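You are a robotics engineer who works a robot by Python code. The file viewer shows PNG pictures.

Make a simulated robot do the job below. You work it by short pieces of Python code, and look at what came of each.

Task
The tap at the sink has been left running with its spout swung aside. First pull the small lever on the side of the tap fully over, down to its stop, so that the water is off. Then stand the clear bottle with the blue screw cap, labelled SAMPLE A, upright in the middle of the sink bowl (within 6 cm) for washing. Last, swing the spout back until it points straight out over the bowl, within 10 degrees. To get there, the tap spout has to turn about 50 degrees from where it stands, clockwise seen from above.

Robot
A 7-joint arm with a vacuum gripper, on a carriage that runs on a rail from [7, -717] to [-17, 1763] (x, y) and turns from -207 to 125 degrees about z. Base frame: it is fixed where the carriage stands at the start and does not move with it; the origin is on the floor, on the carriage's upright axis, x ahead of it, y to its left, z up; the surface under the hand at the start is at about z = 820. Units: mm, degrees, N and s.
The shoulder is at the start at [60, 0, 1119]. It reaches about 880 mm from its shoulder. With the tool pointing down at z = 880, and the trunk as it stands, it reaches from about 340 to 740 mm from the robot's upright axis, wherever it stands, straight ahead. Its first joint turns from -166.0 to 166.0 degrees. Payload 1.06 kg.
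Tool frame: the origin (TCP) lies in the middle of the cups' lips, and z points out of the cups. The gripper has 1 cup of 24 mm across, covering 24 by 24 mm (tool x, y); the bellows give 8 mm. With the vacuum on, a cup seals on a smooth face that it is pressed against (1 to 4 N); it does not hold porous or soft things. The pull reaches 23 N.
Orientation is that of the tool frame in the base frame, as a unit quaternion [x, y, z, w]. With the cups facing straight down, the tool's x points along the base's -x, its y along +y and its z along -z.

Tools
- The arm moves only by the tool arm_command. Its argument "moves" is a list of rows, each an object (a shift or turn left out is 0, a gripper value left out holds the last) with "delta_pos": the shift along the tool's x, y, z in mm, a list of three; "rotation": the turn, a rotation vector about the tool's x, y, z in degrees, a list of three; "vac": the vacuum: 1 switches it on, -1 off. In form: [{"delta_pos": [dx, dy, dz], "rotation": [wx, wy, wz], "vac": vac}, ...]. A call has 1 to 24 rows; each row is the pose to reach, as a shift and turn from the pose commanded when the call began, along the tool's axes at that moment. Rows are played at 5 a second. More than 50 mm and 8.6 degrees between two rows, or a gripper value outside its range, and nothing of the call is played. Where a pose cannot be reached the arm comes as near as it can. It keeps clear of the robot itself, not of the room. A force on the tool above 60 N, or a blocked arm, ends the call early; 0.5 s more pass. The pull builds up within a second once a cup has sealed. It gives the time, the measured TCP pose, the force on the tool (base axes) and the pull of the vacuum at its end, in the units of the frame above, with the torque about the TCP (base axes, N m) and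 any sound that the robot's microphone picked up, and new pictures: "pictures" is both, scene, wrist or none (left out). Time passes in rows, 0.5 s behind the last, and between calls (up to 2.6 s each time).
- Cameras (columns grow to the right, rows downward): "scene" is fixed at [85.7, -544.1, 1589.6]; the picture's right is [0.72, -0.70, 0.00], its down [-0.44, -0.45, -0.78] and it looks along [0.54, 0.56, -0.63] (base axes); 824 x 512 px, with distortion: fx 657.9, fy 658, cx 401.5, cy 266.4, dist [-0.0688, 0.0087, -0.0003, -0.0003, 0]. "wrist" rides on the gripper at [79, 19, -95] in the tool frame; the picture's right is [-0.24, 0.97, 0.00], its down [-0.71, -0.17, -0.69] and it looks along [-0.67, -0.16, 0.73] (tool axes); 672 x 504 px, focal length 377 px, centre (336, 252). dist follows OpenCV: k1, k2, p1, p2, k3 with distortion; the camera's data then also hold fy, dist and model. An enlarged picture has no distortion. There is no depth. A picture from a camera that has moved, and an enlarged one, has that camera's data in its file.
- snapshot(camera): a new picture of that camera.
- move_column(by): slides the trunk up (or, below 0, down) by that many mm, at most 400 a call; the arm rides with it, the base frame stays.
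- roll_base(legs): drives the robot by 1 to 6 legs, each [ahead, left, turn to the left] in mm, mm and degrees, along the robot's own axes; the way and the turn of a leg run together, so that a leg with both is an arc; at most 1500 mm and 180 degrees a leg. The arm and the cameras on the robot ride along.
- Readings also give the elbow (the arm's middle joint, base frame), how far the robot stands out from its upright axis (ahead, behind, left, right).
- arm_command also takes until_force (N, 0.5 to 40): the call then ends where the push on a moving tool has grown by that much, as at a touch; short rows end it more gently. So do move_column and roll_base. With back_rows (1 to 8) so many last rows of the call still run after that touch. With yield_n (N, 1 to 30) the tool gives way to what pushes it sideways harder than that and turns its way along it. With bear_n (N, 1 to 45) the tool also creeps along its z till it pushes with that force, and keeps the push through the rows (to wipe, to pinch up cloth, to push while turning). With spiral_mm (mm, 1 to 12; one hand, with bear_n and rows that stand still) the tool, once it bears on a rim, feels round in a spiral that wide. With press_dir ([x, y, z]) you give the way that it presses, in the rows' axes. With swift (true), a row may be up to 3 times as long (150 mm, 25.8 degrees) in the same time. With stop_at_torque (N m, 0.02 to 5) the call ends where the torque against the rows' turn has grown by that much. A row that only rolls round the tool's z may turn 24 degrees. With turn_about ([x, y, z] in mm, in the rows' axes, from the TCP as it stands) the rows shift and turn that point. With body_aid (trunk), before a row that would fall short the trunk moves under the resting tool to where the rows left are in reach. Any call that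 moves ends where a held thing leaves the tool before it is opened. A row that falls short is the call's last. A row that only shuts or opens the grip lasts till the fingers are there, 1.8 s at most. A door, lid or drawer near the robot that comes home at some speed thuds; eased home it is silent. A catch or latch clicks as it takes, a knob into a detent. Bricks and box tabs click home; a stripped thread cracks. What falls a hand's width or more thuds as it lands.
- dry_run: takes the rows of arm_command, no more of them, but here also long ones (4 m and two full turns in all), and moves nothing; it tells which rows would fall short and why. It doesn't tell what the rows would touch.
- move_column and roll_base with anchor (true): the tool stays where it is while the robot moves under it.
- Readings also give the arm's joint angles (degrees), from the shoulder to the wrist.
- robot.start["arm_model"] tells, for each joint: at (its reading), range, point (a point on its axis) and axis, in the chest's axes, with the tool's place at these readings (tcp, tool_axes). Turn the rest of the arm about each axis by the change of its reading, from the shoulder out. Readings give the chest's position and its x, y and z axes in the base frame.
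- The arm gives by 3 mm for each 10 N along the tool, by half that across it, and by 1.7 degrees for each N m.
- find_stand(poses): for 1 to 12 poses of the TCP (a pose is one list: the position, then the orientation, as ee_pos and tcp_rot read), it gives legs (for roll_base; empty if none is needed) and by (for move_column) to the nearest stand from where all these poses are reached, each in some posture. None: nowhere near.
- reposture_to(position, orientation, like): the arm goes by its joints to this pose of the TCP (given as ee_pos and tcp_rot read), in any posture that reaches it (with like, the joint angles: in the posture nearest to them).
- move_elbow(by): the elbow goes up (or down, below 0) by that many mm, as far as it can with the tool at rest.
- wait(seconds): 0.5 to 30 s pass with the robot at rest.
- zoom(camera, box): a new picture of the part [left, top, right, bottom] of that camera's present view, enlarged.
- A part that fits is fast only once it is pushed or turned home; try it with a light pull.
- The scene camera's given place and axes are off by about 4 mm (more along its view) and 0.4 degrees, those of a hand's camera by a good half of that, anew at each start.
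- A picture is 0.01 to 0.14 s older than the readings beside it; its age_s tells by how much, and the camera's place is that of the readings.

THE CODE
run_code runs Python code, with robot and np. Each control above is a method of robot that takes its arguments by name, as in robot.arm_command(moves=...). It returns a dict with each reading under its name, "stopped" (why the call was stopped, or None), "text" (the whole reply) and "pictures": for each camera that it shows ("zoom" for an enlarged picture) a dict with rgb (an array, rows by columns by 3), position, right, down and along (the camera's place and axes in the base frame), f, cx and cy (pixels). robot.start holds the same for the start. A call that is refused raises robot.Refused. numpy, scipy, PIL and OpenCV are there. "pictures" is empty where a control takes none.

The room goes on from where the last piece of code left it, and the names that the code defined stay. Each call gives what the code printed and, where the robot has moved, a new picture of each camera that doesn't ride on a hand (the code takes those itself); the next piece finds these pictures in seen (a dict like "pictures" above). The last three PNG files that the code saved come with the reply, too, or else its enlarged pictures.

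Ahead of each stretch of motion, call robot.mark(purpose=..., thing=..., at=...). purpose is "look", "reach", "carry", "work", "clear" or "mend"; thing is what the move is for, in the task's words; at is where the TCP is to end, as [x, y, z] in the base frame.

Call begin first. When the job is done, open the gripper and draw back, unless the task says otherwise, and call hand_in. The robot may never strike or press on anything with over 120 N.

Request:
begin()

```text
The code runs in /workdir/runs/start0.
time_s: 0.0
ee_pos: [414.0, -65.5, 1208.5]
tcp_rot: [0.0, 1.0, 0.0, 0.0]
contact_force: [0.2, 0.4, 0.2]
wrist_torque: [-0.02, 0.0, 0.0]
pull: 0.0
joint angles: [13.7, -4.2, 3.2, 107.7, 0.2, 76.6, -10.6]
elbow: [74.3, -1.3, 1450.4]
trunk travel left (down, up): [-526.0, 64.0]
robot x, y, heading: [0.2, 1.1, -0.0]
stands out: [458.0, 223.0, 1974.0, 928.0]
chest position: [-0.6, -1.0, 1119.1]
chest axes: [[1.0, 0.0, 0.0], [0.0, 1.0, 0.0], [0.0, 0.0, 1.0]]
at 0 s; pictures: scene
```

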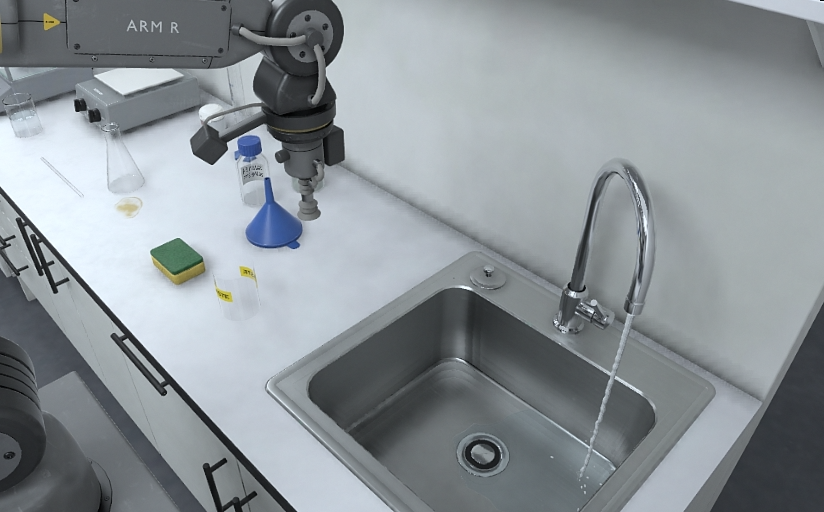

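```python
from PIL import Image
import cv2, json
print(robot.start.keys())
print(robot.start['arm_model'])
print({k:v for k,v in robot.start['pictures']['scene'].items() if k!='rgb'})
def save(p,n): Image.fromarray(p['rgb']).save(n)
z1=robot.zoom(camera='scene',box=[530,250,670,350])['pictures']['zoom']; save(z1,'z1.png')
z2=robot.zoom(camera='scene',box=[200,120,350,260])['pictures']['zoom']; save(z2,'z2.png')
w0=robot.snapshot(camera='wrist')['pictures']['wrist']; save(w0,'w0.png')
print({k:v for k,v in z1.items() if k!='rgb'}, z1['rgb'].shape)
print({k:v for k,v in w0.items() if k!='rgb'})
```

```text
dict_keys(['stopped', 'text', 'time_s', 'ee_pos', 'tcp_rot', 'contact_force', 'wrist_torque', 'pull', 'joint angles', 'elbow', 'trunk travel left (down, up)', 'robot x, y, heading', 'stands out', 'chest position', 'chest axes', 'pictures', 'arm_model'])
{'at': [13.73, -4.22, 3.24, 107.65, 0.24, 76.56, -10.56], 'range': [[-164.0, 164.0], [-84.0, 118.0], [-147.0, 147.0], [2.0, 147.0], [-164.0, 164.0], [-115.0, 115.0], [-172.0, 172.0]], 'point': [[60.0, 0.0, -163.7], [60.0, 0.0, 0.0], [52.9, 1.7, 99.1], [72.6, -0.9, 333.2], [187.4, -22.2, 343.3], [413.5, -64.3, 288.4], [413.5, -64.3, 218.4]], 'axis': [[0.0, 0.0, -1.0], [0.2373, 0.9714, 0.0], [-0.0715, 0.0175, 0.9973], [0.1822, 0.9832, -0.0042], [0.9562, -0.1782, -0.2324], [0.1832, 0.9831, 0.0], [0.0, 0.0, -1.0]], 'slides': [False, False, False, False, False, False, False], 'tcp': [413.5, -64.3, 90.4], 'tool_axes': [[-1.0, -0.0001, 0.0], [-0.0001, 1.0, 0.0], [0.0, 0.0, -1.0]]}
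{'position': array([  85.7, -544.1, 1589.6]), 'right': array([ 0.7173, -0.6967,  0.    ]), 'down': array([-0.4368, -0.4497, -0.7791]), 'along': array([ 0.5428,  0.5588, -0.627 ]), 'f': 657.9, 'cx': 401.5, 'cy': 266.4, 'fy': 658.0, 'dist': array([-0.0688,  0.0087, -0.0003, -0.0003,  0.    ]), 'model': 'radial', 'age_s': 0.079}
{'position': array([  85.7, -544.1, 1589.6]), 'right': array([ 0.7173, -0.6967,  0.    ]), 'down': array([-0.4368, -0.4497, -0.7791]), 'along': array([ 0.5428,  0.5588, -0.627 ]), 'f': 3321.5, 'cx': -600.1, 'cy': 83.4, 'age_s': 0.079} (511, 824, 3)
{'position': array([ 335.3,  -45.8, 1304. ]), 'right': array([ 2.360e-01,  9.718e-01, -4.000e-04]), 'down': array([ 0.7076, -0.1716,  0.6854]), 'along': array([ 0.666 , -0.1621, -0.7281]), 'f': 376.8, 'cx': 336.0, 'cy': 252.0, 'age_s': 0.034}
at 0 s; pictures: z1.png, z2.png, w0.png
```

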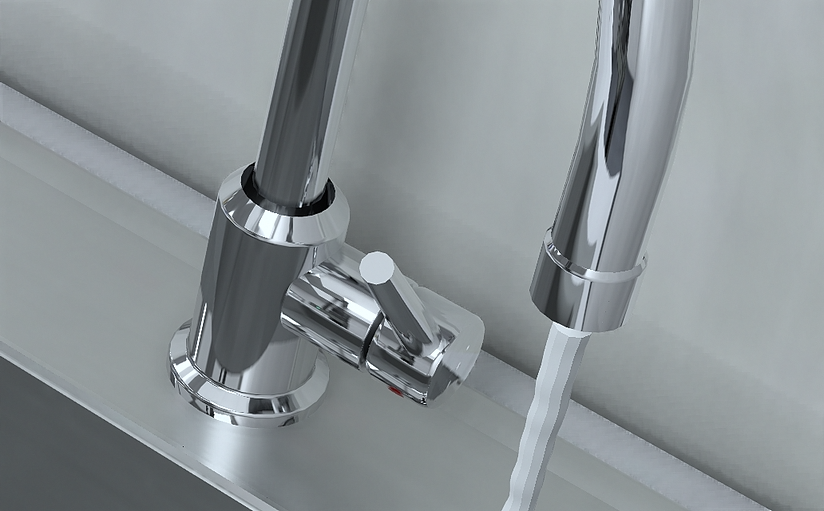

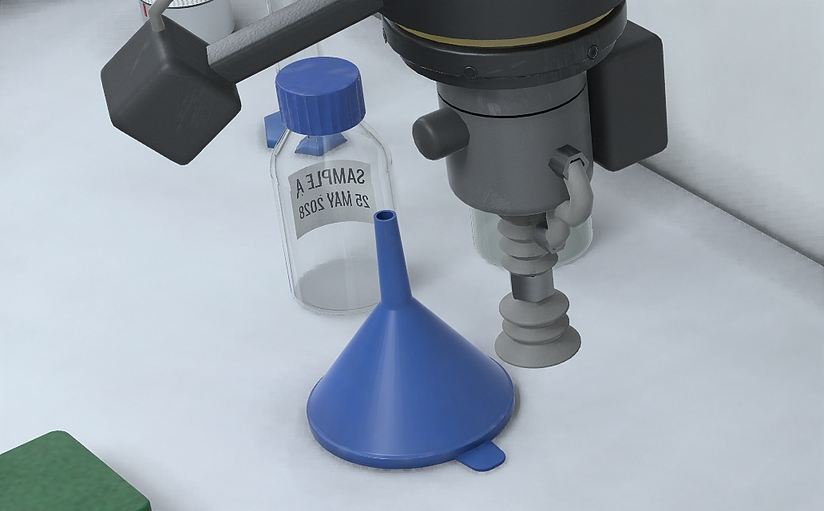

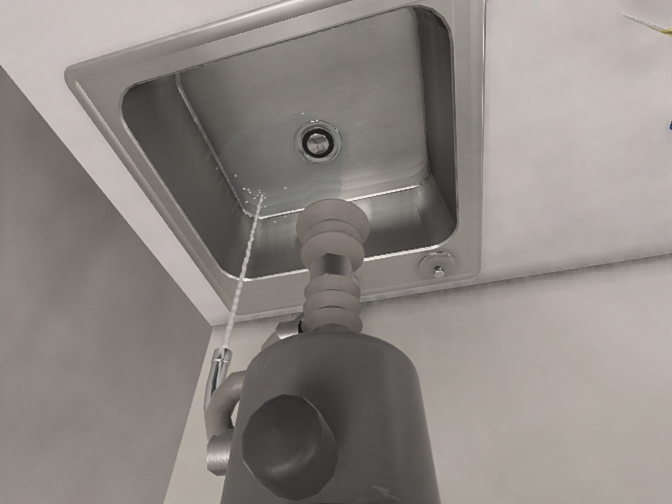

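```python
def ray(p,u,v):
    if 'dist' in p and p.get('dist') is not None:
        K=np.array([[p['f'],0,p['cx']],[0,p.get('fy',p['f']),p['cy']],[0,0,1]])
        x,y=cv2.undistortPoints(np.array([[[u,v]]],float),K,np.array(p['dist'],float))[0,0]
    else:
        x=(u-p['cx'])/p['f']; y=(v-p['cy'])/p['f']
    d=x*np.array(p['right'])+y*np.array(p['down'])+np.array(p['along'])
    return np.array(p['position'],float), d/np.linalg.norm(d)
def onz(p,u,v,z):
    o,d=ray(p,u,v); return o+d*(z-o[2])/d[2]
def tri(*obs):
    A=np.zeros((3,3));b=np.zeros(3);rs=[]
    for p,u,v in obs:
        o,d=ray(p,u,v);M=np.eye(3)-np.outer(d,d);A+=M;b+=M@o;rs.append((o,M))
    X=np.linalg.solve(A,b)
    return X.round(1),[round(float(np.linalg.norm(M@(X-o))),1) for o,M in rs]
def proj(p,X):
    d=np.array(X,float)-p['position']; x=d@p['right']/(d@p['along']); y=d@p['down']/(d@p['along'])
    if 'dist' in p and p.get('dist') is not None:
        k1,k2,p1,p2,k3=p['dist'];r2=x*x+y*y;s=1+k1*r2+k2*r2*r2+k3*r2**3
        x,y=x*s+2*p1*x*y+p2*(r2+2*x*x), y*s+p1*(r2+2*y*y)+2*p2*x*y
    return np.array([p['cx']+p['f']*x,p['cy']+p.get('fy',p['f'])*y])
s0=robot.start['pictures']['scene']
z3=robot.zoom(camera='wrist',box=[180,280,340,400])['pictures']['zoom']; save(z3,'z3.png')
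z4=robot.zoom(camera='scene',box=[480,140,760,350])['pictures']['zoom']; save(z4,'z4.png')
z5=robot.zoom(camera='scene',box=[250,240,730,512])['pictures']['zoom']; save(z5,'z5.png')
print('drain',tri((s0,483,454),(w0,317.5,142.5)))
print('plug knob',tri((s0,488.5,269),(w0,439.5,272)))
print('spout end',tri((s0,632,311),(w0,223,349)))
print('counter corner',tri((s0,762,402),(w0,213,326)))
print('sink corner back left',tri((s0,474,251),(w0,479,276)))
```

```text
drain (array([ 655.7, -160.3,  637.1]), [2.2, 2.2])
plug knob (array([858.3,  19.3, 828.7]), [3.2, 3.2])
spout end (array([ 737.5, -304.9, 1015.1]), [3.0, 3.0])
counter corner (array([ 935.4, -471.7,  808.3]), [5.1, 5.1])
sink corner back left (array([907.5,  94.1, 806.7]), [6.2, 6.2])
at 0 s; pictures: z3.png, z4.png, z5.png
```

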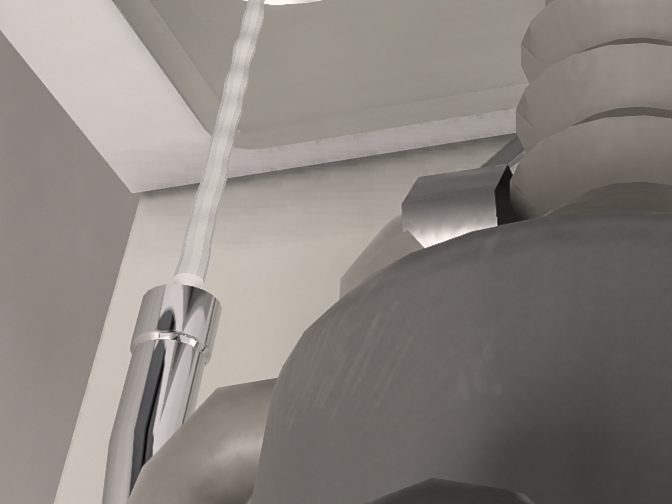

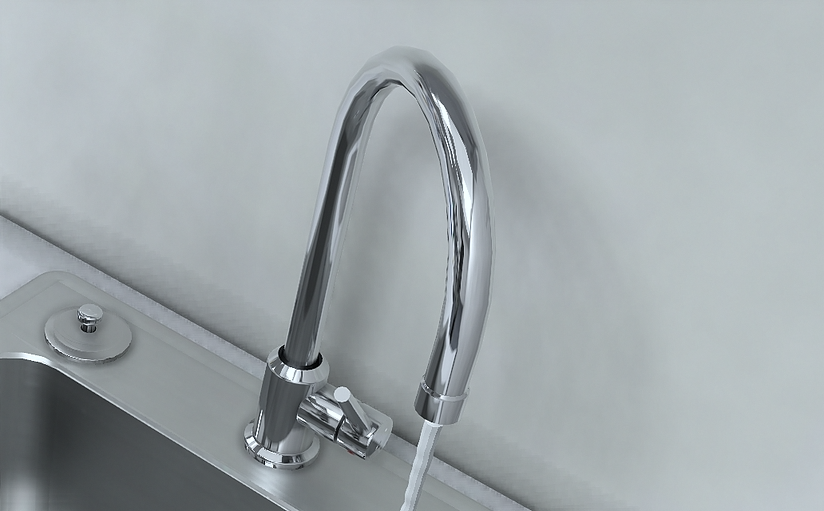

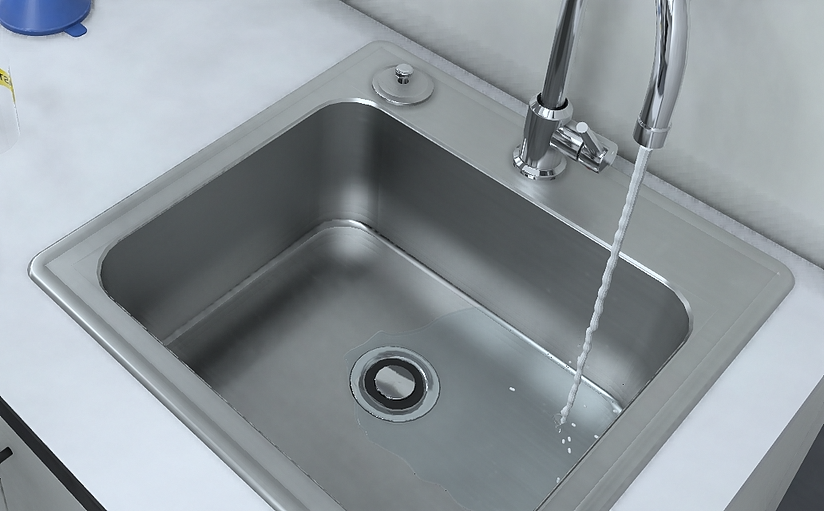

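```python
def projN(p,X):
    d=X-p['position']; x=d@p['right']/(d@p['along']); y=d@p['down']/(d@p['along'])
    if 'dist' in p and p.get('dist') is not None:
        k1,k2,p1,p2,k3=p['dist'];r2=x*x+y*y;s=1+k1*r2+k2*r2*r2+k3*r2**3
        x,y=x*s+2*p1*x*y+p2*(r2+2*x*x), y*s+p1*(r2+2*y*y)+2*p2*x*y
    return np.stack([p['cx']+p['f']*x,p['cy']+p.get('fy',p['f'])*y],-1)
def ortho(p,z,x0=350,x1=1000,y0=-500,y1=200,s=1.2):
    ys=np.arange(y1,y0,-1/s); xs=np.arange(x1,x0,-1/s)
    Y,X=np.meshgrid(ys,xs); P=np.stack([X,Y,np.full_like(X,z)],-1)
    uv=projN(p,P).astype(np.float32)
    im=cv2.remap(p['rgb'],uv[...,0],uv[...,1],cv2.INTER_LINEAR)
    for x in range(int(np.ceil(x0/100))*100,x1,100):
        r=int((x1-x)*s); cv2.line(im,(0,r),(im.shape[1],r),(255,0,0),1); cv2.putText(im,str(x),(0,r),0,0.4,(255,255,0))
    for y in range(int(np.ceil(y0/100))*100,y1,100):
        c=int((y1-y)*s); cv2.line(im,(c,0),(c,im.shape[0]),(255,0,0),1); cv2.putText(im,str(y),(c,12),0,0.4,(255,255,0))
    return im
Image.fromarray(ortho(s0,822)).save('o1.png');Image.fromarray(ortho(w0,822)).save('o2.png')
z6=robot.zoom(camera='scene',box=[570,290,625,335])['pictures']['zoom']; save(z6,'z6.png')
for z in (810,815,820,825): print(z,'tap base',onz(z1,249,371,z+4),'bottle',onz(z2,342,285,z))
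```

```text
810 tap base [ 854.47297388 -162.41035635  814.        ] bottle [698.17345665 544.07615686 810.        ]
815 tap base [ 849.51698514 -164.87096519  819.        ] bottle [694.24533033 537.09708967 815.        ]
820 tap base [ 844.56099639 -167.33157403  824.        ] bottle [690.317204   530.11802247 820.        ]
825 tap base [ 839.60500765 -169.79218288  829.        ] bottle [686.38907767 523.13895528 825.        ]
at 0 s; pictures: o1.png, o2.png, z6.png
```

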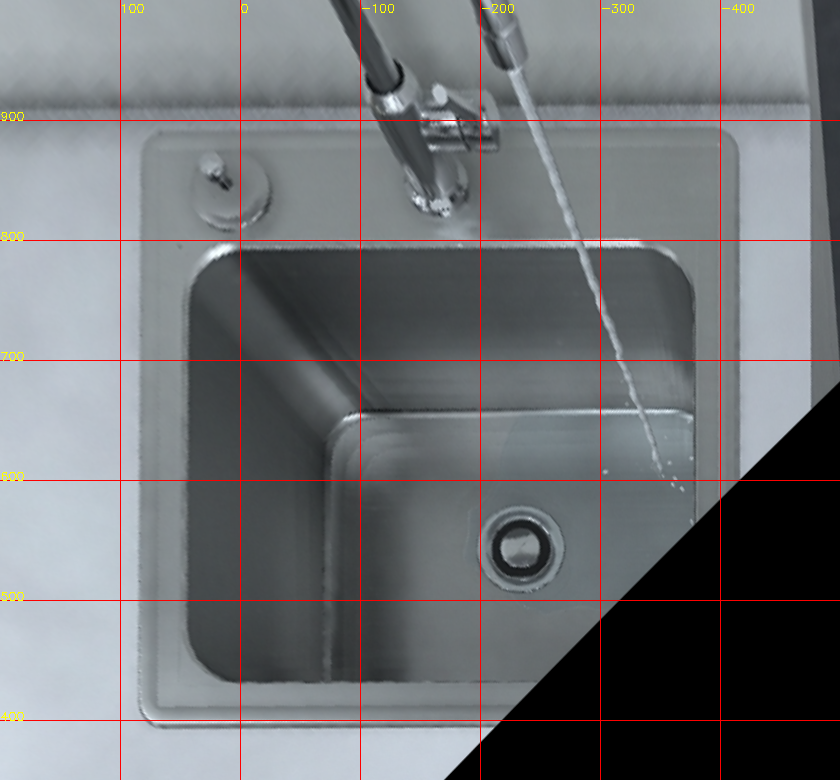

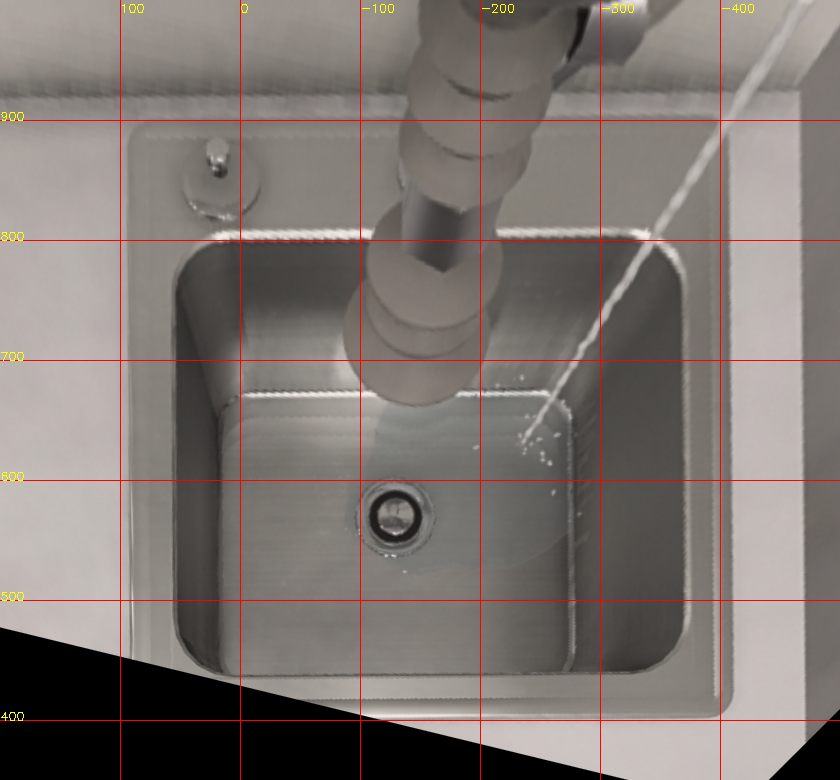

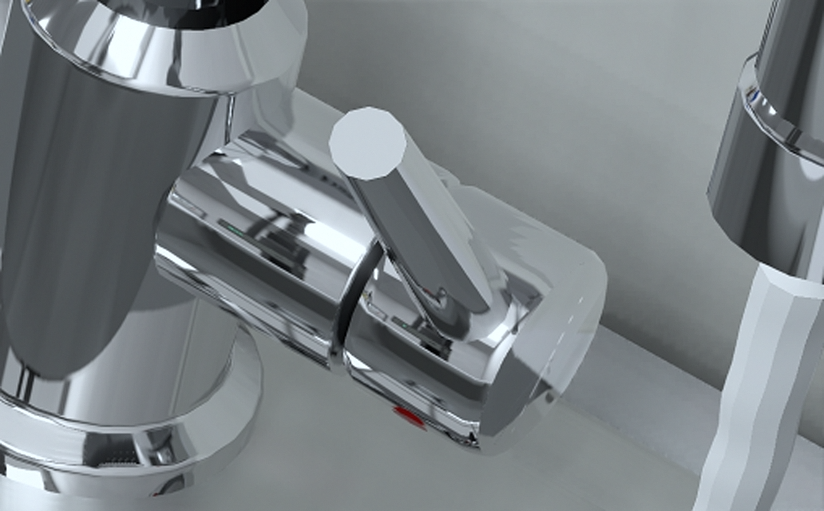

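```python
def onpl(p,u,v,ax,val):
    o,d=ray(p,u,v); return (o+d*(val-o[ax])/d[ax]).round(1)
X0=844.5
print('hub end',onpl(z6,545,350,0,X0))
print('hub seam ctr',onpl(z6,398,275,0,X0))
print('body top',onpl(z1,288,183,0,X0))
print('red dot',onpl(z6,409,415,0,X0-18))
for y in (-210,-215,-220,-225,-230):
    print(y,'tip',onpl(z6,367,143,1,y),'rod base',onpl(z6,470,305,1,y))
print(z6['f'])
o,d=ray(z6,367,143);print(d)
print('spout top',onpl(z4,403,68,1,-235))
print('stream bottom',tri((s0,580,478),(w0,262,197)))
print('spout end',tri((z1,573,312),(z3,183,293)))
```

```text
hub end [ 844.5 -234.5  874.7]
hub seam ctr [ 844.5 -211.   873.2]
body top [ 844.5 -166.5  905.6]
red dot [ 826.5 -225.5  867.9]
-210 tip [ 826.3 -210.   909.1] rod base [ 873.7 -210.   847.6]
-215 tip [ 815.3 -215.   919.3] rod base [ 861.9 -215.   858.7]
-220 tip [ 804.2 -220.   929.5] rod base [ 850.1 -220.   869.8]
-225 tip [ 793.1 -225.   939.7] rod base [ 838.3 -225.   880.9]
-230 tip [ 782.  -230.   949.9] rod base [ 826.5 -230.   892. ]
7381.8
[ 0.69883581  0.31523881 -0.64206932]
spout top [ 748.8 -235.  1192.7]
stream bottom (array([ 738.9, -305.8,  641.5]), [8.1, 8.1])
spout end (array([ 738. , -304.5, 1015.1]), [3.8, 3.8])
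at 0 s; pictures: none, as the robot has not moved
```

```python
from scipy.spatial.transform import Rotation as Rot, Slerp
from scipy.interpolate import CubicSpline, PchipInterpolator
R0=Rot.from_quat([0,1,0,0])
def ori(tilt,yaw,roll=0): return Rot.from_euler('z',yaw,degrees=True)*Rot.from_euler('y',-tilt,degrees=True)*R0*Rot.from_euler('z',roll,degrees=True)
cur=dict(p=np.array(robot.start['ee_pos'],float),R=Rot.from_quat(robot.start['tcp_rot']))
def rows_of(poses,vac=None,base=None):
    b=base or cur; out=[]
    for p,R in poses:
        r=dict(delta_pos=[round(float(v),2) for v in b['R'].inv().apply(np.array(p,float)-b['p'])],
               rotation=[round(float(v),3) for v in (b['R'].inv()*R).as_rotvec(degrees=True)])
        if vac is not None: r['vac']=vac
        out.append(r)
    return out
def path(wps,step=42,astep=7.6,n=None,base=None,ease=0.6):
    b=base or cur
    P=np.array([b['p']]+[np.array(w[0],float) for w in wps]); Rs=Rot.concatenate([b['R']]+[w[1] for w in wps])
    seg=[max(np.linalg.norm(P[i+1]-P[i])/step,np.degrees((Rs[i].inv()*Rs[i+1]).magnitude())/astep,1e-3) for i in range(len(P)-1)]
    s=np.r_[0,np.cumsum(seg)]
    f=PchipInterpolator(s,P) ; sl=Slerp(s,Rs)
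    N=n or max(2,int(np.ceil(s[-1])))
    while True:
        t=np.arange(0,N+1)/N; e=(1-ease)*t+ease*(3*t*t-2*t**3); ss=np.clip(e*s[-1],0,s[-1])
        pp=f(ss); rr=sl(ss)
        ok=all(np.linalg.norm(pp[i+1]-pp[i])<=min(49,step*1.15) and np.degrees((rr[i].inv()*rr[i+1]).magnitude())<=8.4 for i in range(N))
        if ok: break
        N+=1
    return [(pp[i],rr[i]) for i in range(1,N+1)]
def show(r):
    for k in ('stopped','time_s','ee_pos','tcp_rot','contact_force','wrist_torque','pull','joint angles','elbow','robot x, y, heading'): print(k,r.get(k))
def sync(r): cur['p']=np.array(r['ee_pos'],float); cur['R']=Rot.from_quat(r['tcp_rot'])
def go(poses,vac=None,**kw):
    r=robot.arm_command(moves=rows_of(poses,vac),**kw)
    if r['stopped'] is None and np.linalg.norm(np.array(r['ee_pos'])-poses[-1][0])<3: cur['p']=np.array(poses[-1][0],float); cur['R']=poses[-1][1]
    else: sync(r)
    print(r['text']); return r
def wcam(p,R):
    return dict(position=np.array(p)+R.apply([79,19,-95]),right=R.apply([-0.236,0.9718,0]),down=R.apply([-0.7076,-0.1716,-0.6854]),along=R.apply([-0.666,-0.1621,0.7281]),f=376.8,cx=336,cy=252)
RL=ori(63,-48); dL=RL.apply([0,0,1]); print(dL)
H=np.array([845.5,-222,874.])
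def uu(th): t=np.radians(th); return np.array([-np.sin(t),0,np.cos(t)])
def tt(th): t=np.radians(th); return np.array([-np.cos(t),0,-np.sin(t)])
Pin=H+65*uu(37.5)-26*tt(37.5)+12*dL
Pobs=Pin-105*dL+np.array([-8,0,0]); print(Pin,Pobs)
c=wcam(Pobs,RL); print(c['position'],proj(c,H),proj(c,H+81*uu(37.5)),proj(c,[738,-305,1015]))
pa=path([(Pobs,RL)]); print(len(pa))
print(robot.dry_run(moves=rows_of(pa+[(Pin,RL)]+[(H+65*uu(a)-18*tt(a)+12*dL,RL) for a in (50,70,90,110)]))['text'])
z7=robot.zoom(camera='scene',box=[170,0,400,230])['pictures']['zoom']; save(z7,'z7.png')
z8=robot.zoom(camera='scene',box=[440,425,530,485])['pictures']['zoom']; save(z8,'z8.png')
z9=robot.zoom(camera='wrist',box=[277,112,357,172])['pictures']['zoom']; save(z9,'z9.png')
for h in (0,10,20,30,40,50,60,80,100,120): print(h,proj(z2,cur['p']+[0,0,h]).round())
```

```text
[ 0.59619974 -0.66214689 -0.4539905 ]
[ 833.71209079 -229.94576266  935.94787828] [ 763.11111853 -160.42033942  983.61688075]
[696.59335918 -58.14982899 956.35646281] [350.76552512 -31.07840591] [297.87047147 115.1296232 ] [184.57122196 279.17466188]
12
every row is in reach
0 [532. 320.]
10 [529. 290.]
20 [526. 260.]
30 [523. 230.]
40 [519. 199.]
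50 [516. 167.]
60 [513. 135.]
80 [505.  69.]
100 [498.  -0.]
120 [490. -72.]
at 0 s; pictures: scene, z7.png, z8.png, z9.png
```

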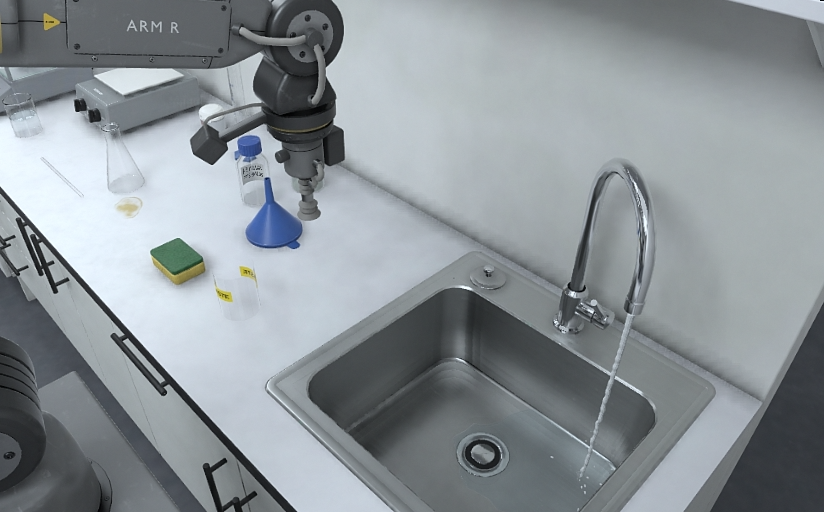

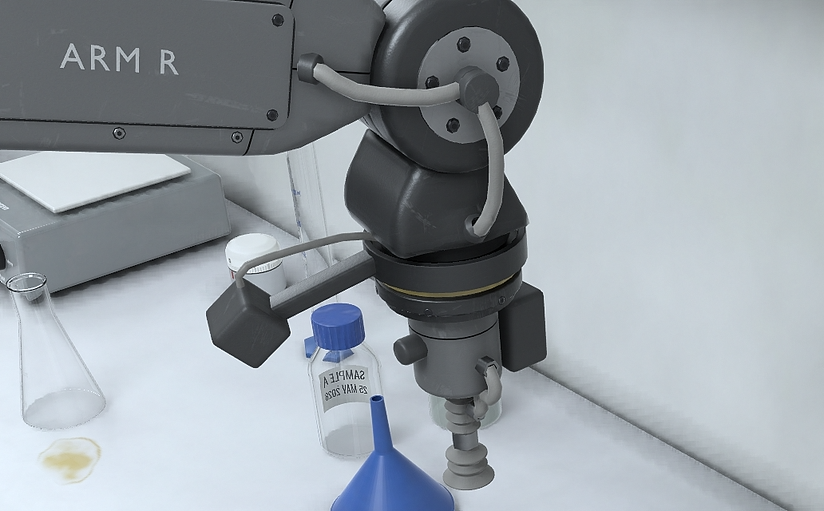

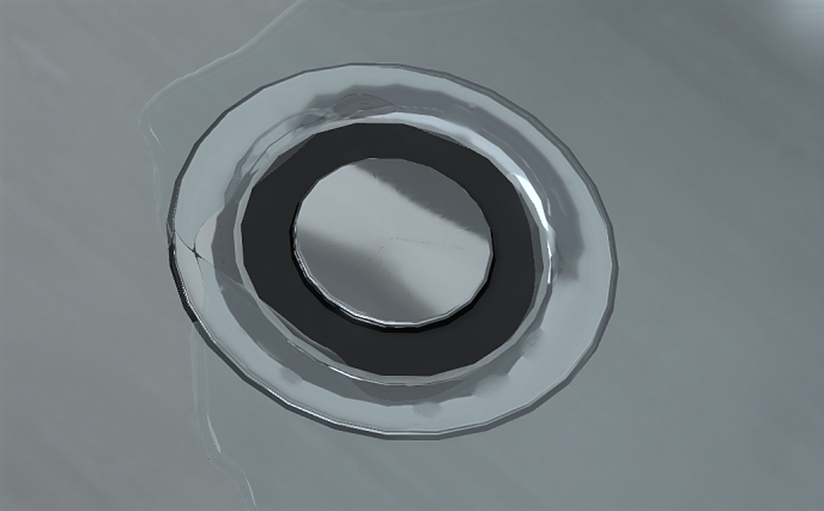

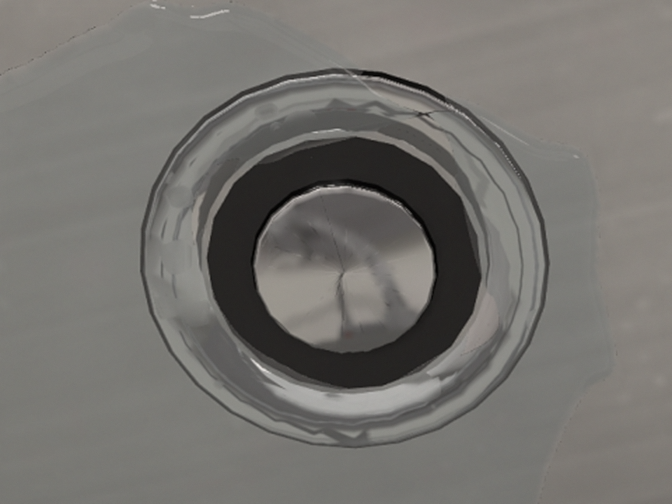

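```python
Pobs=Pin-88*dL+np.array([-4,3,0])
robot.mark(purpose='reach',thing='small lever on the side of the tap',at=Pin.round().tolist())
r=go(path([(Pobs,RL)]),vac=-1,pictures='both')
w1=r['pictures']['wrist']; s1=r['pictures']['scene']; r1=r; save(w1,'w1.png')
z10=robot.zoom(camera='scene',box=[520,230,660,345])['pictures']['zoom']; save(z10,'z10.png')
z11=robot.zoom(camera='wrist',box=[220,0,520,225])['pictures']['zoom']; save(z11,'z11.png')
```

```text
time_s: 2.9
ee_pos: [776.0, -168.5, 975.6]
tcp_rot: [0.346, 0.781, -0.211, 0.476]
contact_force: [0.2, -1.0, 0.4]
wrist_torque: [0.02, -0.02, 0.03]
pull: 0.0
joint angles: [-20.6, 68.9, -45.0, 68.6, -41.7, 17.5, 99.9]
elbow: [366.1, 87.6, 1212.6]
joints allow a turn about the tool's z of: [140.0, -290.0]
trunk travel left (down, up): [-526.0, 64.0]
robot x, y, heading: [0.2, 1.1, -0.0]
stands out: [788.0, 223.0, 1974.0, 928.0]
chest position: [-0.8, -1.1, 1119.1]
chest axes: [[1.0, 0.0, 0.0002], [0.0, 1.0, 0.0001], [-0.0002, -0.0001, 1.0]]
at 3 s; pictures: scene, w1.png, z10.png, z11.png
```

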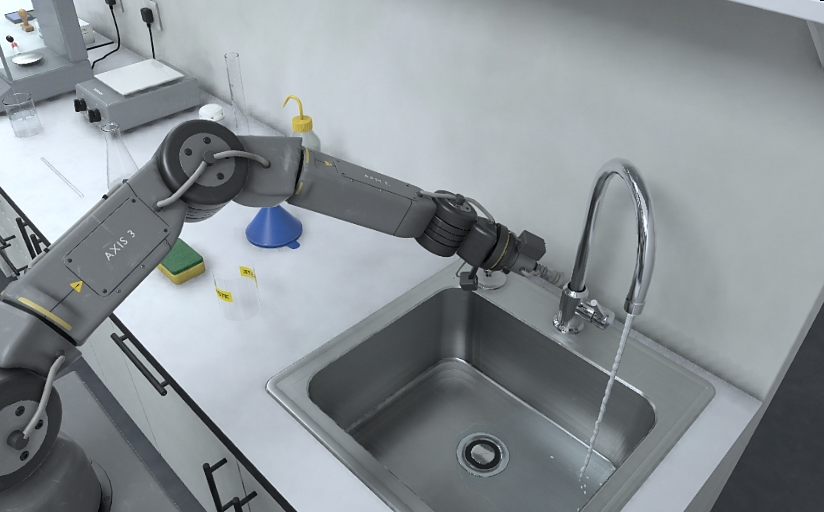

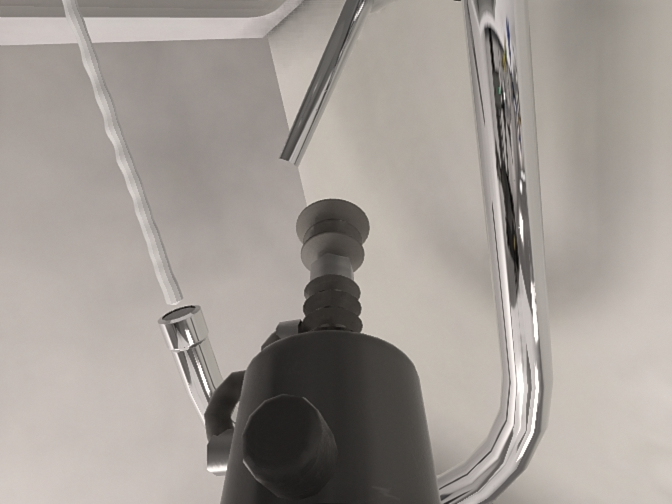

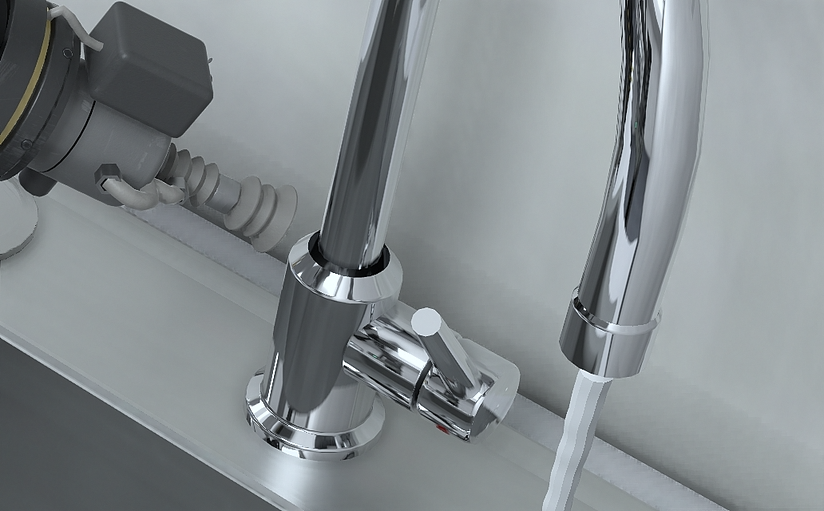

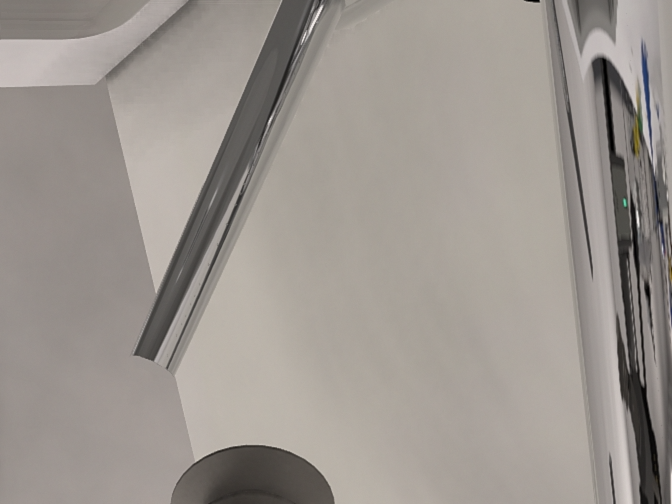

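```python
from scipy.optimize import least_squares
print(proj(z10,r1['ee_pos']),proj(w1,r1['ee_pos']),proj(w0,robot.start['ee_pos']))
za=robot.zoom(camera='wrist',box=[273,180,393,270])['pictures']['zoom']; save(za,'za.png')
zb=robot.zoom(camera='scene',box=[535,260,595,300])['pictures']['zoom']; save(zb,'zb.png')
zc=robot.zoom(camera='wrist',box=[130,280,250,370])['pictures']['zoom']; save(zc,'zc.png')
print('tip',tri((z6,367,143),(z11,154,364)))
print('spout',tri((z1,576,305),(w1,180,315),(z3,183,297)))
```

```text
[272.27738201 185.15006088] [326.79609448 236.34404893] [334.39495597 232.76855786]
tip (array([ 794.6, -224. ,  945.9]), [5.9, 5.9])
spout (array([ 739.9, -303.2, 1019.4]), [6.6, 6.4, 0.4])
at 3 s; pictures: za.png, zb.png, zc.png
```

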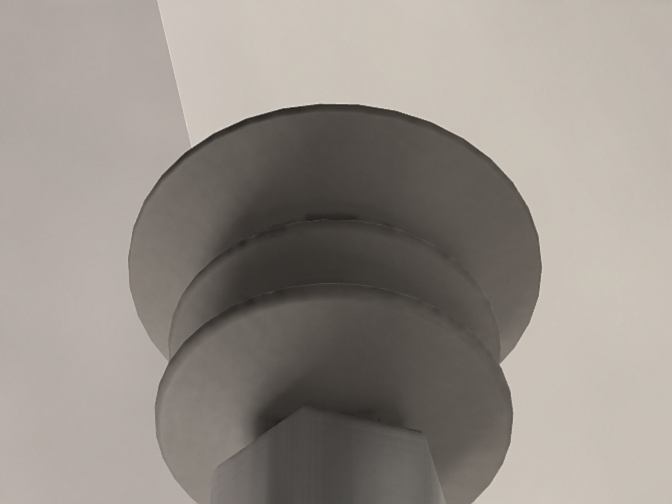

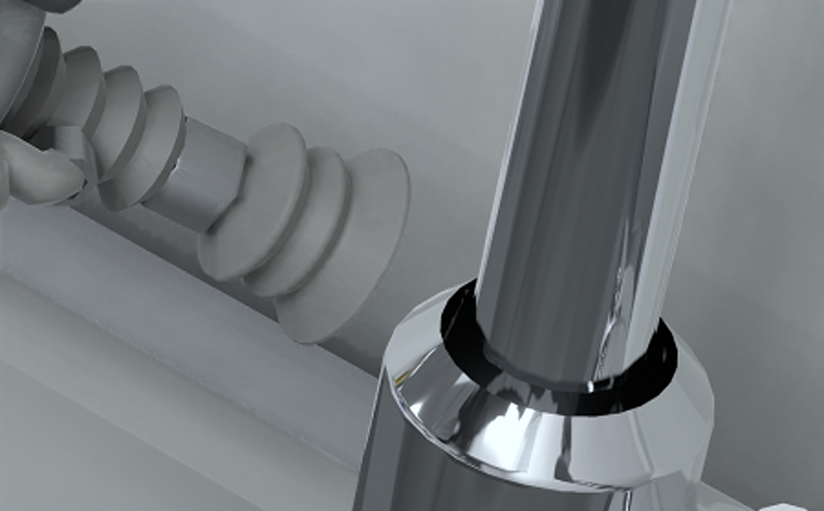

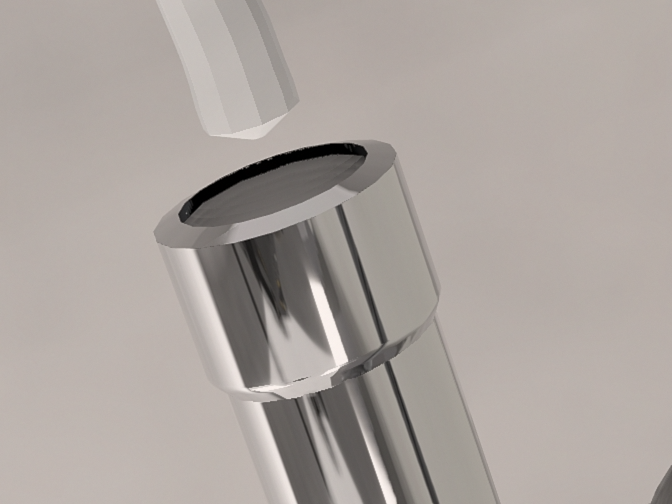

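```python
for nm,p,rr in (('w0',w0,robot.start),('z3',z3,robot.start),('w1',w1,r1),('z11',z11,r1),('zc',zc,r1)):
    R=Rot.from_quat(rr['tcp_rot']); print(nm,R.inv().apply(p['position']-np.array(rr['ee_pos'])).round(1),R.inv().apply(p['along']).round(3),p['position'])
print(cur['p'])
def corr(p,c,local):
    q=dict(p); B=np.stack([p['right'],p['down'],p['along']],1)
    B2=B@Rot.from_rotvec(c[3:],degrees=True).as_matrix()
    q['position']=p['position']+B@c[:3]; q['right'],q['down'],q['along']=B2.T; return q
def iss(p): return np.allclose(p['position'],s0['position'],atol=0.5)
known=[(z2,538,346,np.array(robot.start['ee_pos'])),(zb,343,246,cur['p'].copy()),(za,335,277,cur['p'].copy()),(w0,332.8,229.4,np.array(robot.start['ee_pos']))]
pts={'tip':[(z6,367,143),(z11,154,364)],
 'spout':[(z1,577,303),(zc,274,194),(z3,183,303)],
 'drain':[(z8,393,242),(z9,345,269)],
 'plug':[(z4,90,312),(w0,439.5,272.5)],
 'corner':[(s0,762,402),(z3,140,192),(z11,106,80)]}
def bundle():
    names=list(pts); X0=np.concatenate([tri(*pts[n])[0] for n in names])
    def res(x):
        cs,cw=x[:6],x[6:12]; out=[cs[:3]/[4,4,7],cs[3:]/0.4,cw[:3]/2.5,cw[3:]/0.25]
        def e(p,u,v,X):
            o,d=ray(corr(p,cs if iss(p) else cw,True),u,v); w=X-o
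            return (w-d*(w@d))/(0.5+0.001*np.linalg.norm(w))
        for p,u,v,X in known: out.append(e(p,u,v,X))
        for i,n in enumerate(names):
            for p,u,v in pts[n]: out.append(e(p,u,v,x[12+3*i:15+3*i]))
        return np.concatenate(out)
    s=least_squares(res,np.r_[np.zeros(12),X0]); return s.x[:6],s.x[6:12]
CS,CW=bundle(); print(CS.round(2),CW.round(2))
def C(p): return corr(p,CS if iss(p) else CW,True)
for n in pts: print(n,tri(*[(C(p),u,v) for p,u,v in pts[n]]))
tip=tri(*[(C(p),u,v) for p,u,v in pts['tip']])[0]
# rod line from two planes
def plane(p,a,b):
    o,d1=ray(p,*a);_,d2=ray(p,*b);n=np.cross(d1,d2);return o,n/np.linalg.norm(n)
o1,n1=plane(C(z6),(367,143),(470,305)); o2,n2=plane(C(z11),(154,364),(309,8))
ud=np.cross(n1,n2); ud/=np.linalg.norm(ud); ud*=np.sign(ud[2]); print('rod dir',ud,np.degrees(np.arctan2(-ud[0],ud[2])))
# riser axis
o1,n1=plane(C(z10),(352,255),(402,10)); o2,n2=plane(C(w1),(497,10),(523,330))
for z in (900,1000): print('riser',np.linalg.solve(np.array([n1,n2,[0,0,1]]),[n1@o1,n2@o2,z]))
for X0 in (842,845,848): print('hub end',onpl(C(z6),545,350,0,X0),'base',onpl(C(z1),249,371,0,X0))
```

```text
w0 [ 78.7  19.7 -95.5] [-0.666 -0.162  0.728] [ 335.3  -45.8 1304. ]
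z3 [ 78.7  19.7 -95.5] [-0.666 -0.162  0.728] [ 335.3  -45.8 1304. ]
w1 [ 78.4  22.3 -94.1] [-0.666 -0.162  0.728] [712.2 -65.  949. ]
z11 [ 78.4  22.3 -94.1] [-0.666 -0.162  0.728] [712.2 -65.  949. ]
zc [ 78.4  22.3 -94.1] [-0.666 -0.162  0.728] [712.2 -65.  949. ]
[ 777.24651404 -168.67683652  975.89904225]
[-0.22 -4.53 -4.1   0.3   0.   -0.63] [-0.52  1.29 -2.21 -0.23  0.12 -0.19]
tip (array([ 796.7, -221.7,  951.9]), [0.1, 0.1])
spout (array([ 741.3, -301.8, 1026.2]), [0.6, 0.4, 0.4])
drain (array([ 658.6, -159.1,  650.6]), [0.2, 0.2])
plug (array([856.2,  19.7, 842.5]), [1.0, 1.0])
corner (array([ 940.7, -468.1,  817.9]), [0.7, 0.5, 1.0])
rod dir [-0.63833536 -0.05814079  0.76755952] 39.748360339364325
riser [ 865.65869164 -155.90293213  900.        ]
riser [ 863.43651418 -154.90020963 1000.        ]
hub end [ 842.  -233.8  893.9] base [ 842.  -167.4  843.6]
hub end [ 845.  -232.6  891.1] base [ 845.  -165.9  840.6]
hub end [ 848.  -231.4  888.3] base [ 848.  -164.4  837.6]
at 3 s; pictures: none, as the robot has not moved
```

```python
def fixw(p,pos,R): p['position']=np.array(pos)+R.apply([79,19.2,-95]); return p
for p in (w0,z3,z9): fixw(p,np.array([414,-65,1209.]),R0)
for p in (w1,z11,za,zc): fixw(p,cur['p'],cur['R'])
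known[0]=(z2,538,346,np.array([414,-65,1209.])); known[3]=(w0,332.8,229.4,np.array([414,-65,1209.]))
CS,CW=bundle(); print(CS.round(2),CW.round(2))
for n in pts: print(n,tri(*[(C(p),u,v) for p,u,v in pts[n]]))
tip=tri(*[(C(p),u,v) for p,u,v in pts['tip']])[0]
o1,n1=plane(C(z6),(367,143),(470,305)); o2,n2=plane(C(z11),(154,364),(309,8))
ud=np.cross(n1,n2); ud/=np.linalg.norm(ud); ud*=np.sign(ud[2]); print('rod dir',ud,np.degrees(np.arctan2(-ud[0],ud[2])))
o1,n1=plane(C(z10),(352,255),(402,10)); o2,n2=plane(C(w1),(497,10),(523,330))
for z in (900,1000): print('riser',np.linalg.solve(np.array([n1,n2,[0,0,1]]),[n1@o1,n2@o2,z]))
for X0 in (856,859,862): print('hub end',onpl(C(z6),545,350,0,X0),'seam',onpl(C(z6),398,275,0,X0),'base',onpl(C(z1),249,371,0,X0), 'rod at axis',(tip+ud*(X0-tip[0])/ud[0]).round(1))
a=ortho(C(s0),823);b=ortho(C(w0),823)
Image.fromarray((a//2+b//2)).save('o1.png')
```

```text
[-0.47 -4.84 -4.05  0.3  -0.01 -0.54] [ 0.81  1.59 -1.93 -0.18  0.05 -0.14]
tip (array([ 795.9, -221.6,  952. ]), [0.2, 0.2])
spout (array([ 740.9, -301.4, 1025.9]), [0.4, 0.1, 0.4])
drain (array([ 658.1, -158.4,  650.6]), [0.3, 0.3])
plug (array([855.9,  20. , 842.5]), [1.0, 1.0])
corner (array([ 939.6, -467.7,  817.9]), [0.7, 0.4, 1.1])
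rod dir [-0.63826067 -0.0598249   0.76749221] 39.74753465079374
riser [ 864.38816988 -156.07261261  900.        ]
riser [ 862.13446322 -155.21433866 1000.        ]
hub end [ 856.  -227.6  880.3] seam [ 856.  -203.8  878.7] base [ 856.  -159.8  829.2] rod at axis [ 856.  -216.   879.7]
hub end [ 859.  -226.3  877.5] seam [ 859.  -202.5  875.9] base [ 859.  -158.3  826.2] rod at axis [ 859.  -215.7  876.1]
hub end [ 862.  -225.1  874.8] seam [ 862.  -201.1  873.1] base [ 862.  -156.8  823.2] rod at axis [ 862.  -215.4  872.5]
at 3 s; pictures: o1.png
```

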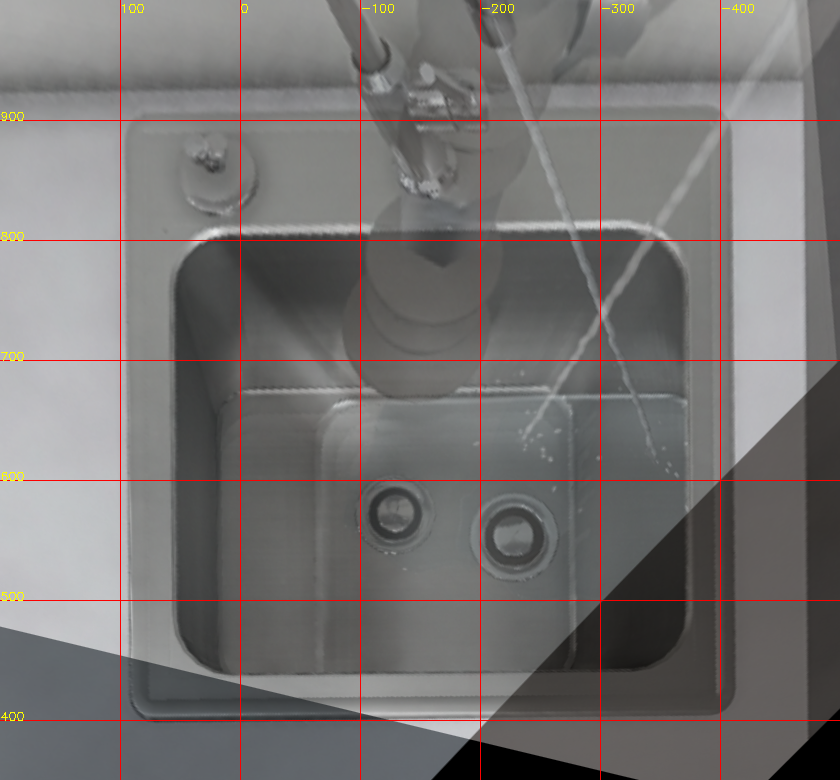

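```python
H=np.array([860,-215.5,875.5])
def lever_pose(th,gap=0,r=78,R=RL):
    d=R.apply([0,0,1]); u=uu(th)+[0,-0.06,0]; Q=H+r*u
    n=np.cross(d,u); n/=np.linalg.norm(n); n*=-np.sign(n@tt(th))
    return (Q+(16+gap)*n+9*d,R)
for a in (40,50,60,70,80,90,100): print(a,lever_pose(a)[0].round(1))
pin=lever_pose(40,8); print(pin[0])
r=go(path([pin],step=24),pictures='wrist')
w2=r['pictures']['wrist']; save(w2,'w2.png')
z12=robot.zoom(camera='scene',box=[530,250,670,350])['pictures']['zoom']; save(z12,'z12.png')
```

```text
40 [ 827.  -222.5  941.3]
50 [ 815.8 -225.3  933.8]
60 [ 805.9 -228.3  924.1]
70 [ 797.6 -231.   912.3]
80 [ 791.5 -233.2  899. ]
90 [ 787.9 -234.9  884.8]
100 [ 787.  -236.1  870.3]
[ 832.91942673 -220.68126537  946.43761544]
time_s: 4.2
ee_pos: [832.7, -220.3, 947.6]
tcp_rot: [0.346, 0.78, -0.212, 0.476]
contact_force: [0.0, 0.4, 0.7]
wrist_torque: [0.01, -0.03, -0.02]
pull: 0.1
joint angles: [-2.7, 80.6, -32.9, 38.0, -38.0, 27.1, 85.9]
elbow: [393.9, -6.1, 1144.4]
joints allow a turn about the tool's z of: [110.0, -270.0]
trunk travel left (down, up): [-526.0, 64.0]
robot x, y, heading: [0.2, 1.1, -0.0]
stands out: [844.0, 223.0, 1974.0, 928.0]
chest position: [-0.7, -0.9, 1119.1]
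chest axes: [[1.0, 0.0, 0.0001], [0.0, 1.0, -0.0001], [-0.0001, 0.0001, 1.0]]
at 4 s; pictures: scene, w2.png, z12.png
```

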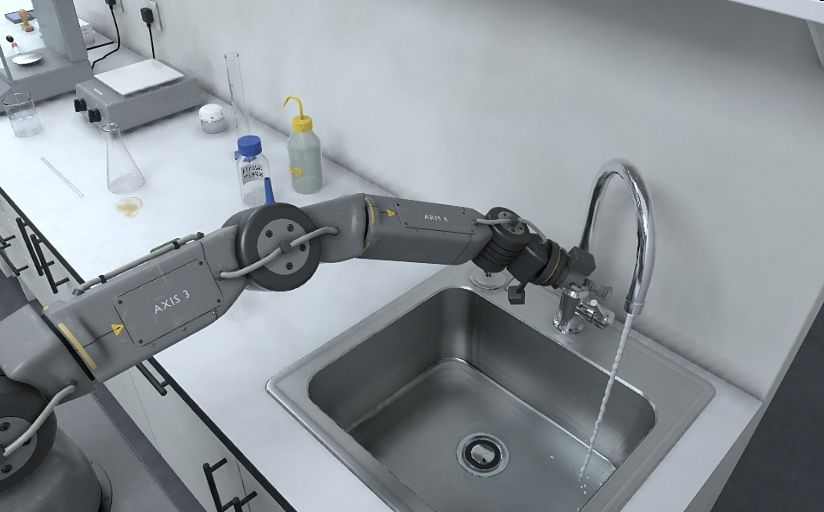

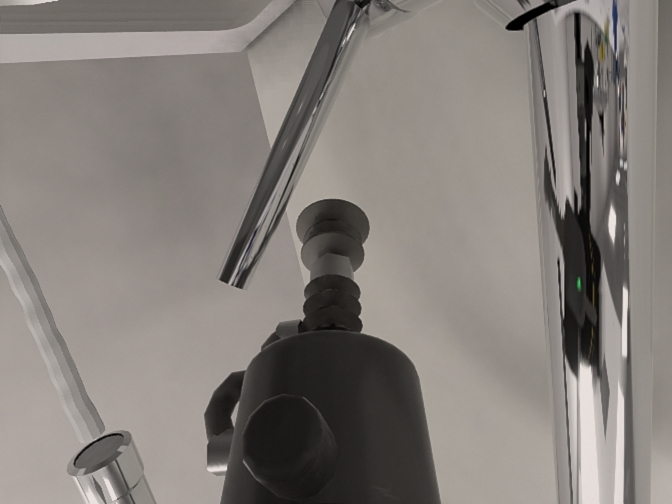

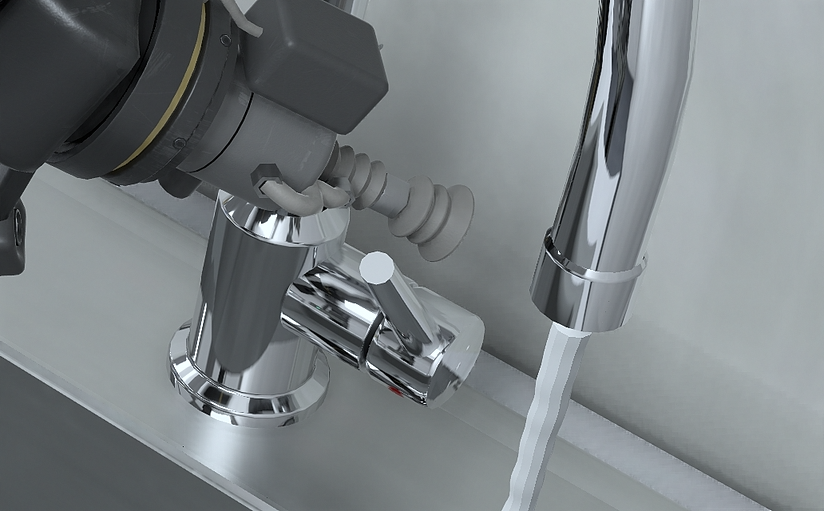

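```python
poses=[lever_pose(40,4),lever_pose(40,0)]+[lever_pose(a) for a in np.linspace(42.5,95,22)]
robot.mark(purpose='work',thing='small lever on the side of the tap',at=lever_pose(90)[0].round().tolist())
r=go(poses,until_force=9,pictures='wrist')
w3=r['pictures']['wrist']; save(w3,'w3.png')
z13=robot.zoom(camera='scene',box=[520,270,660,370])['pictures']['zoom']; save(z13,'z13.png')
```

```text
time_s: 6.0
ee_pos: [821.1, -222.4, 940.5]
tcp_rot: [0.346, 0.781, -0.211, 0.476]
contact_force: [3.4, -0.6, 1.6]
wrist_torque: [0.02, -0.01, -0.01]
pull: 0.0
joint angles: [-5.7, 78.8, -36.7, 45.6, -39.0, 22.9, 90.8]
elbow: [390.1, 11.4, 1154.1]
joints allow a turn about the tool's z of: [120.0, -270.0]
trunk travel left (down, up): [-526.0, 64.0]
robot x, y, heading: [0.2, 1.1, -0.0]
stands out: [833.0, 223.0, 1974.0, 928.0]
chest position: [-0.5, -0.9, 1119.0]
chest axes: [[1.0, -0.0001, -0.0001], [0.0001, 1.0, -0.0001], [0.0001, 0.0001, 1.0]]
stopped in row 7: the force on the tool changed by as much as was asked; the commanded pose now lies on the row's line, as far along as the tool got
at 6 s; pictures: scene, w3.png, z13.png
```

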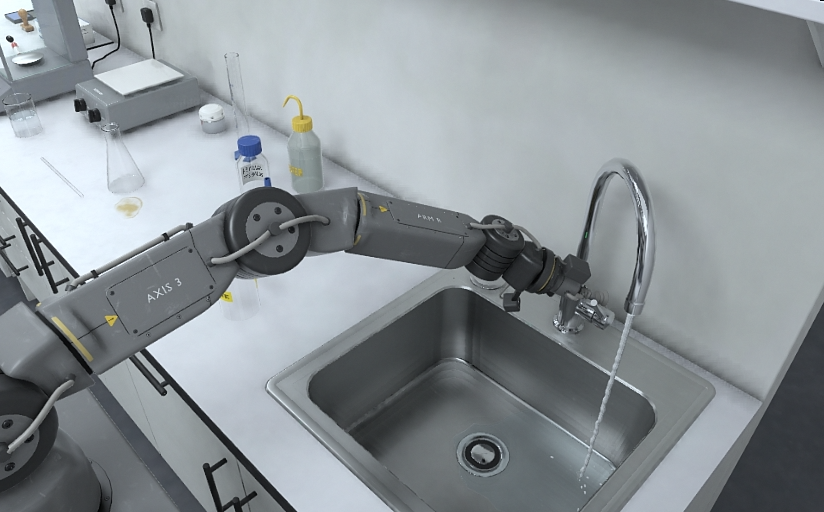

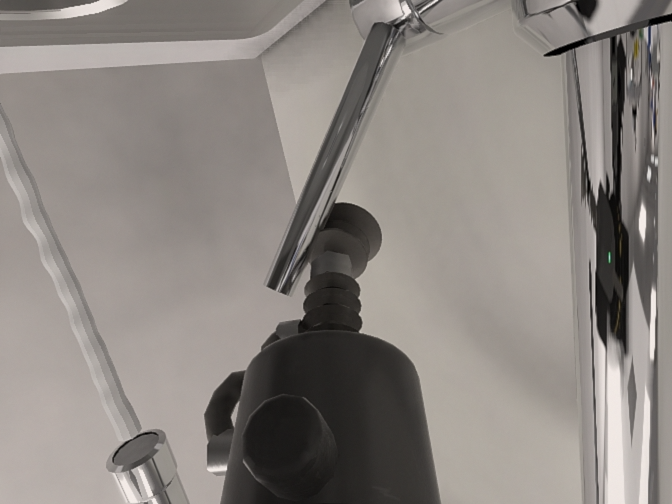

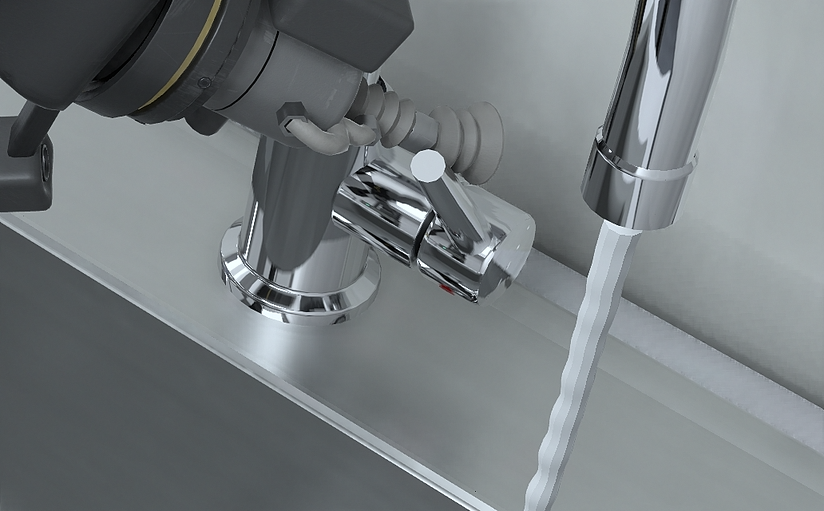

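```python
z14=robot.zoom(camera='scene',box=[570,290,625,335])['pictures']['zoom']; save(z14,'z14.png')
z15=robot.zoom(camera='wrist',box=[320,0,460,105])['pictures']['zoom']; save(z15,'z15.png')
z16=robot.zoom(camera='wrist',box=[230,170,430,320])['pictures']['zoom']; save(z16,'z16.png')
print(proj(C(z14),tip),proj(C(w3),tip),proj(C(w2),tip))
```

```text
[366.55386225 145.71080825] [276.8853484  283.91708149] [232.79709921 281.63412544]
at 6 s; pictures: z14.png, z15.png, z16.png
```

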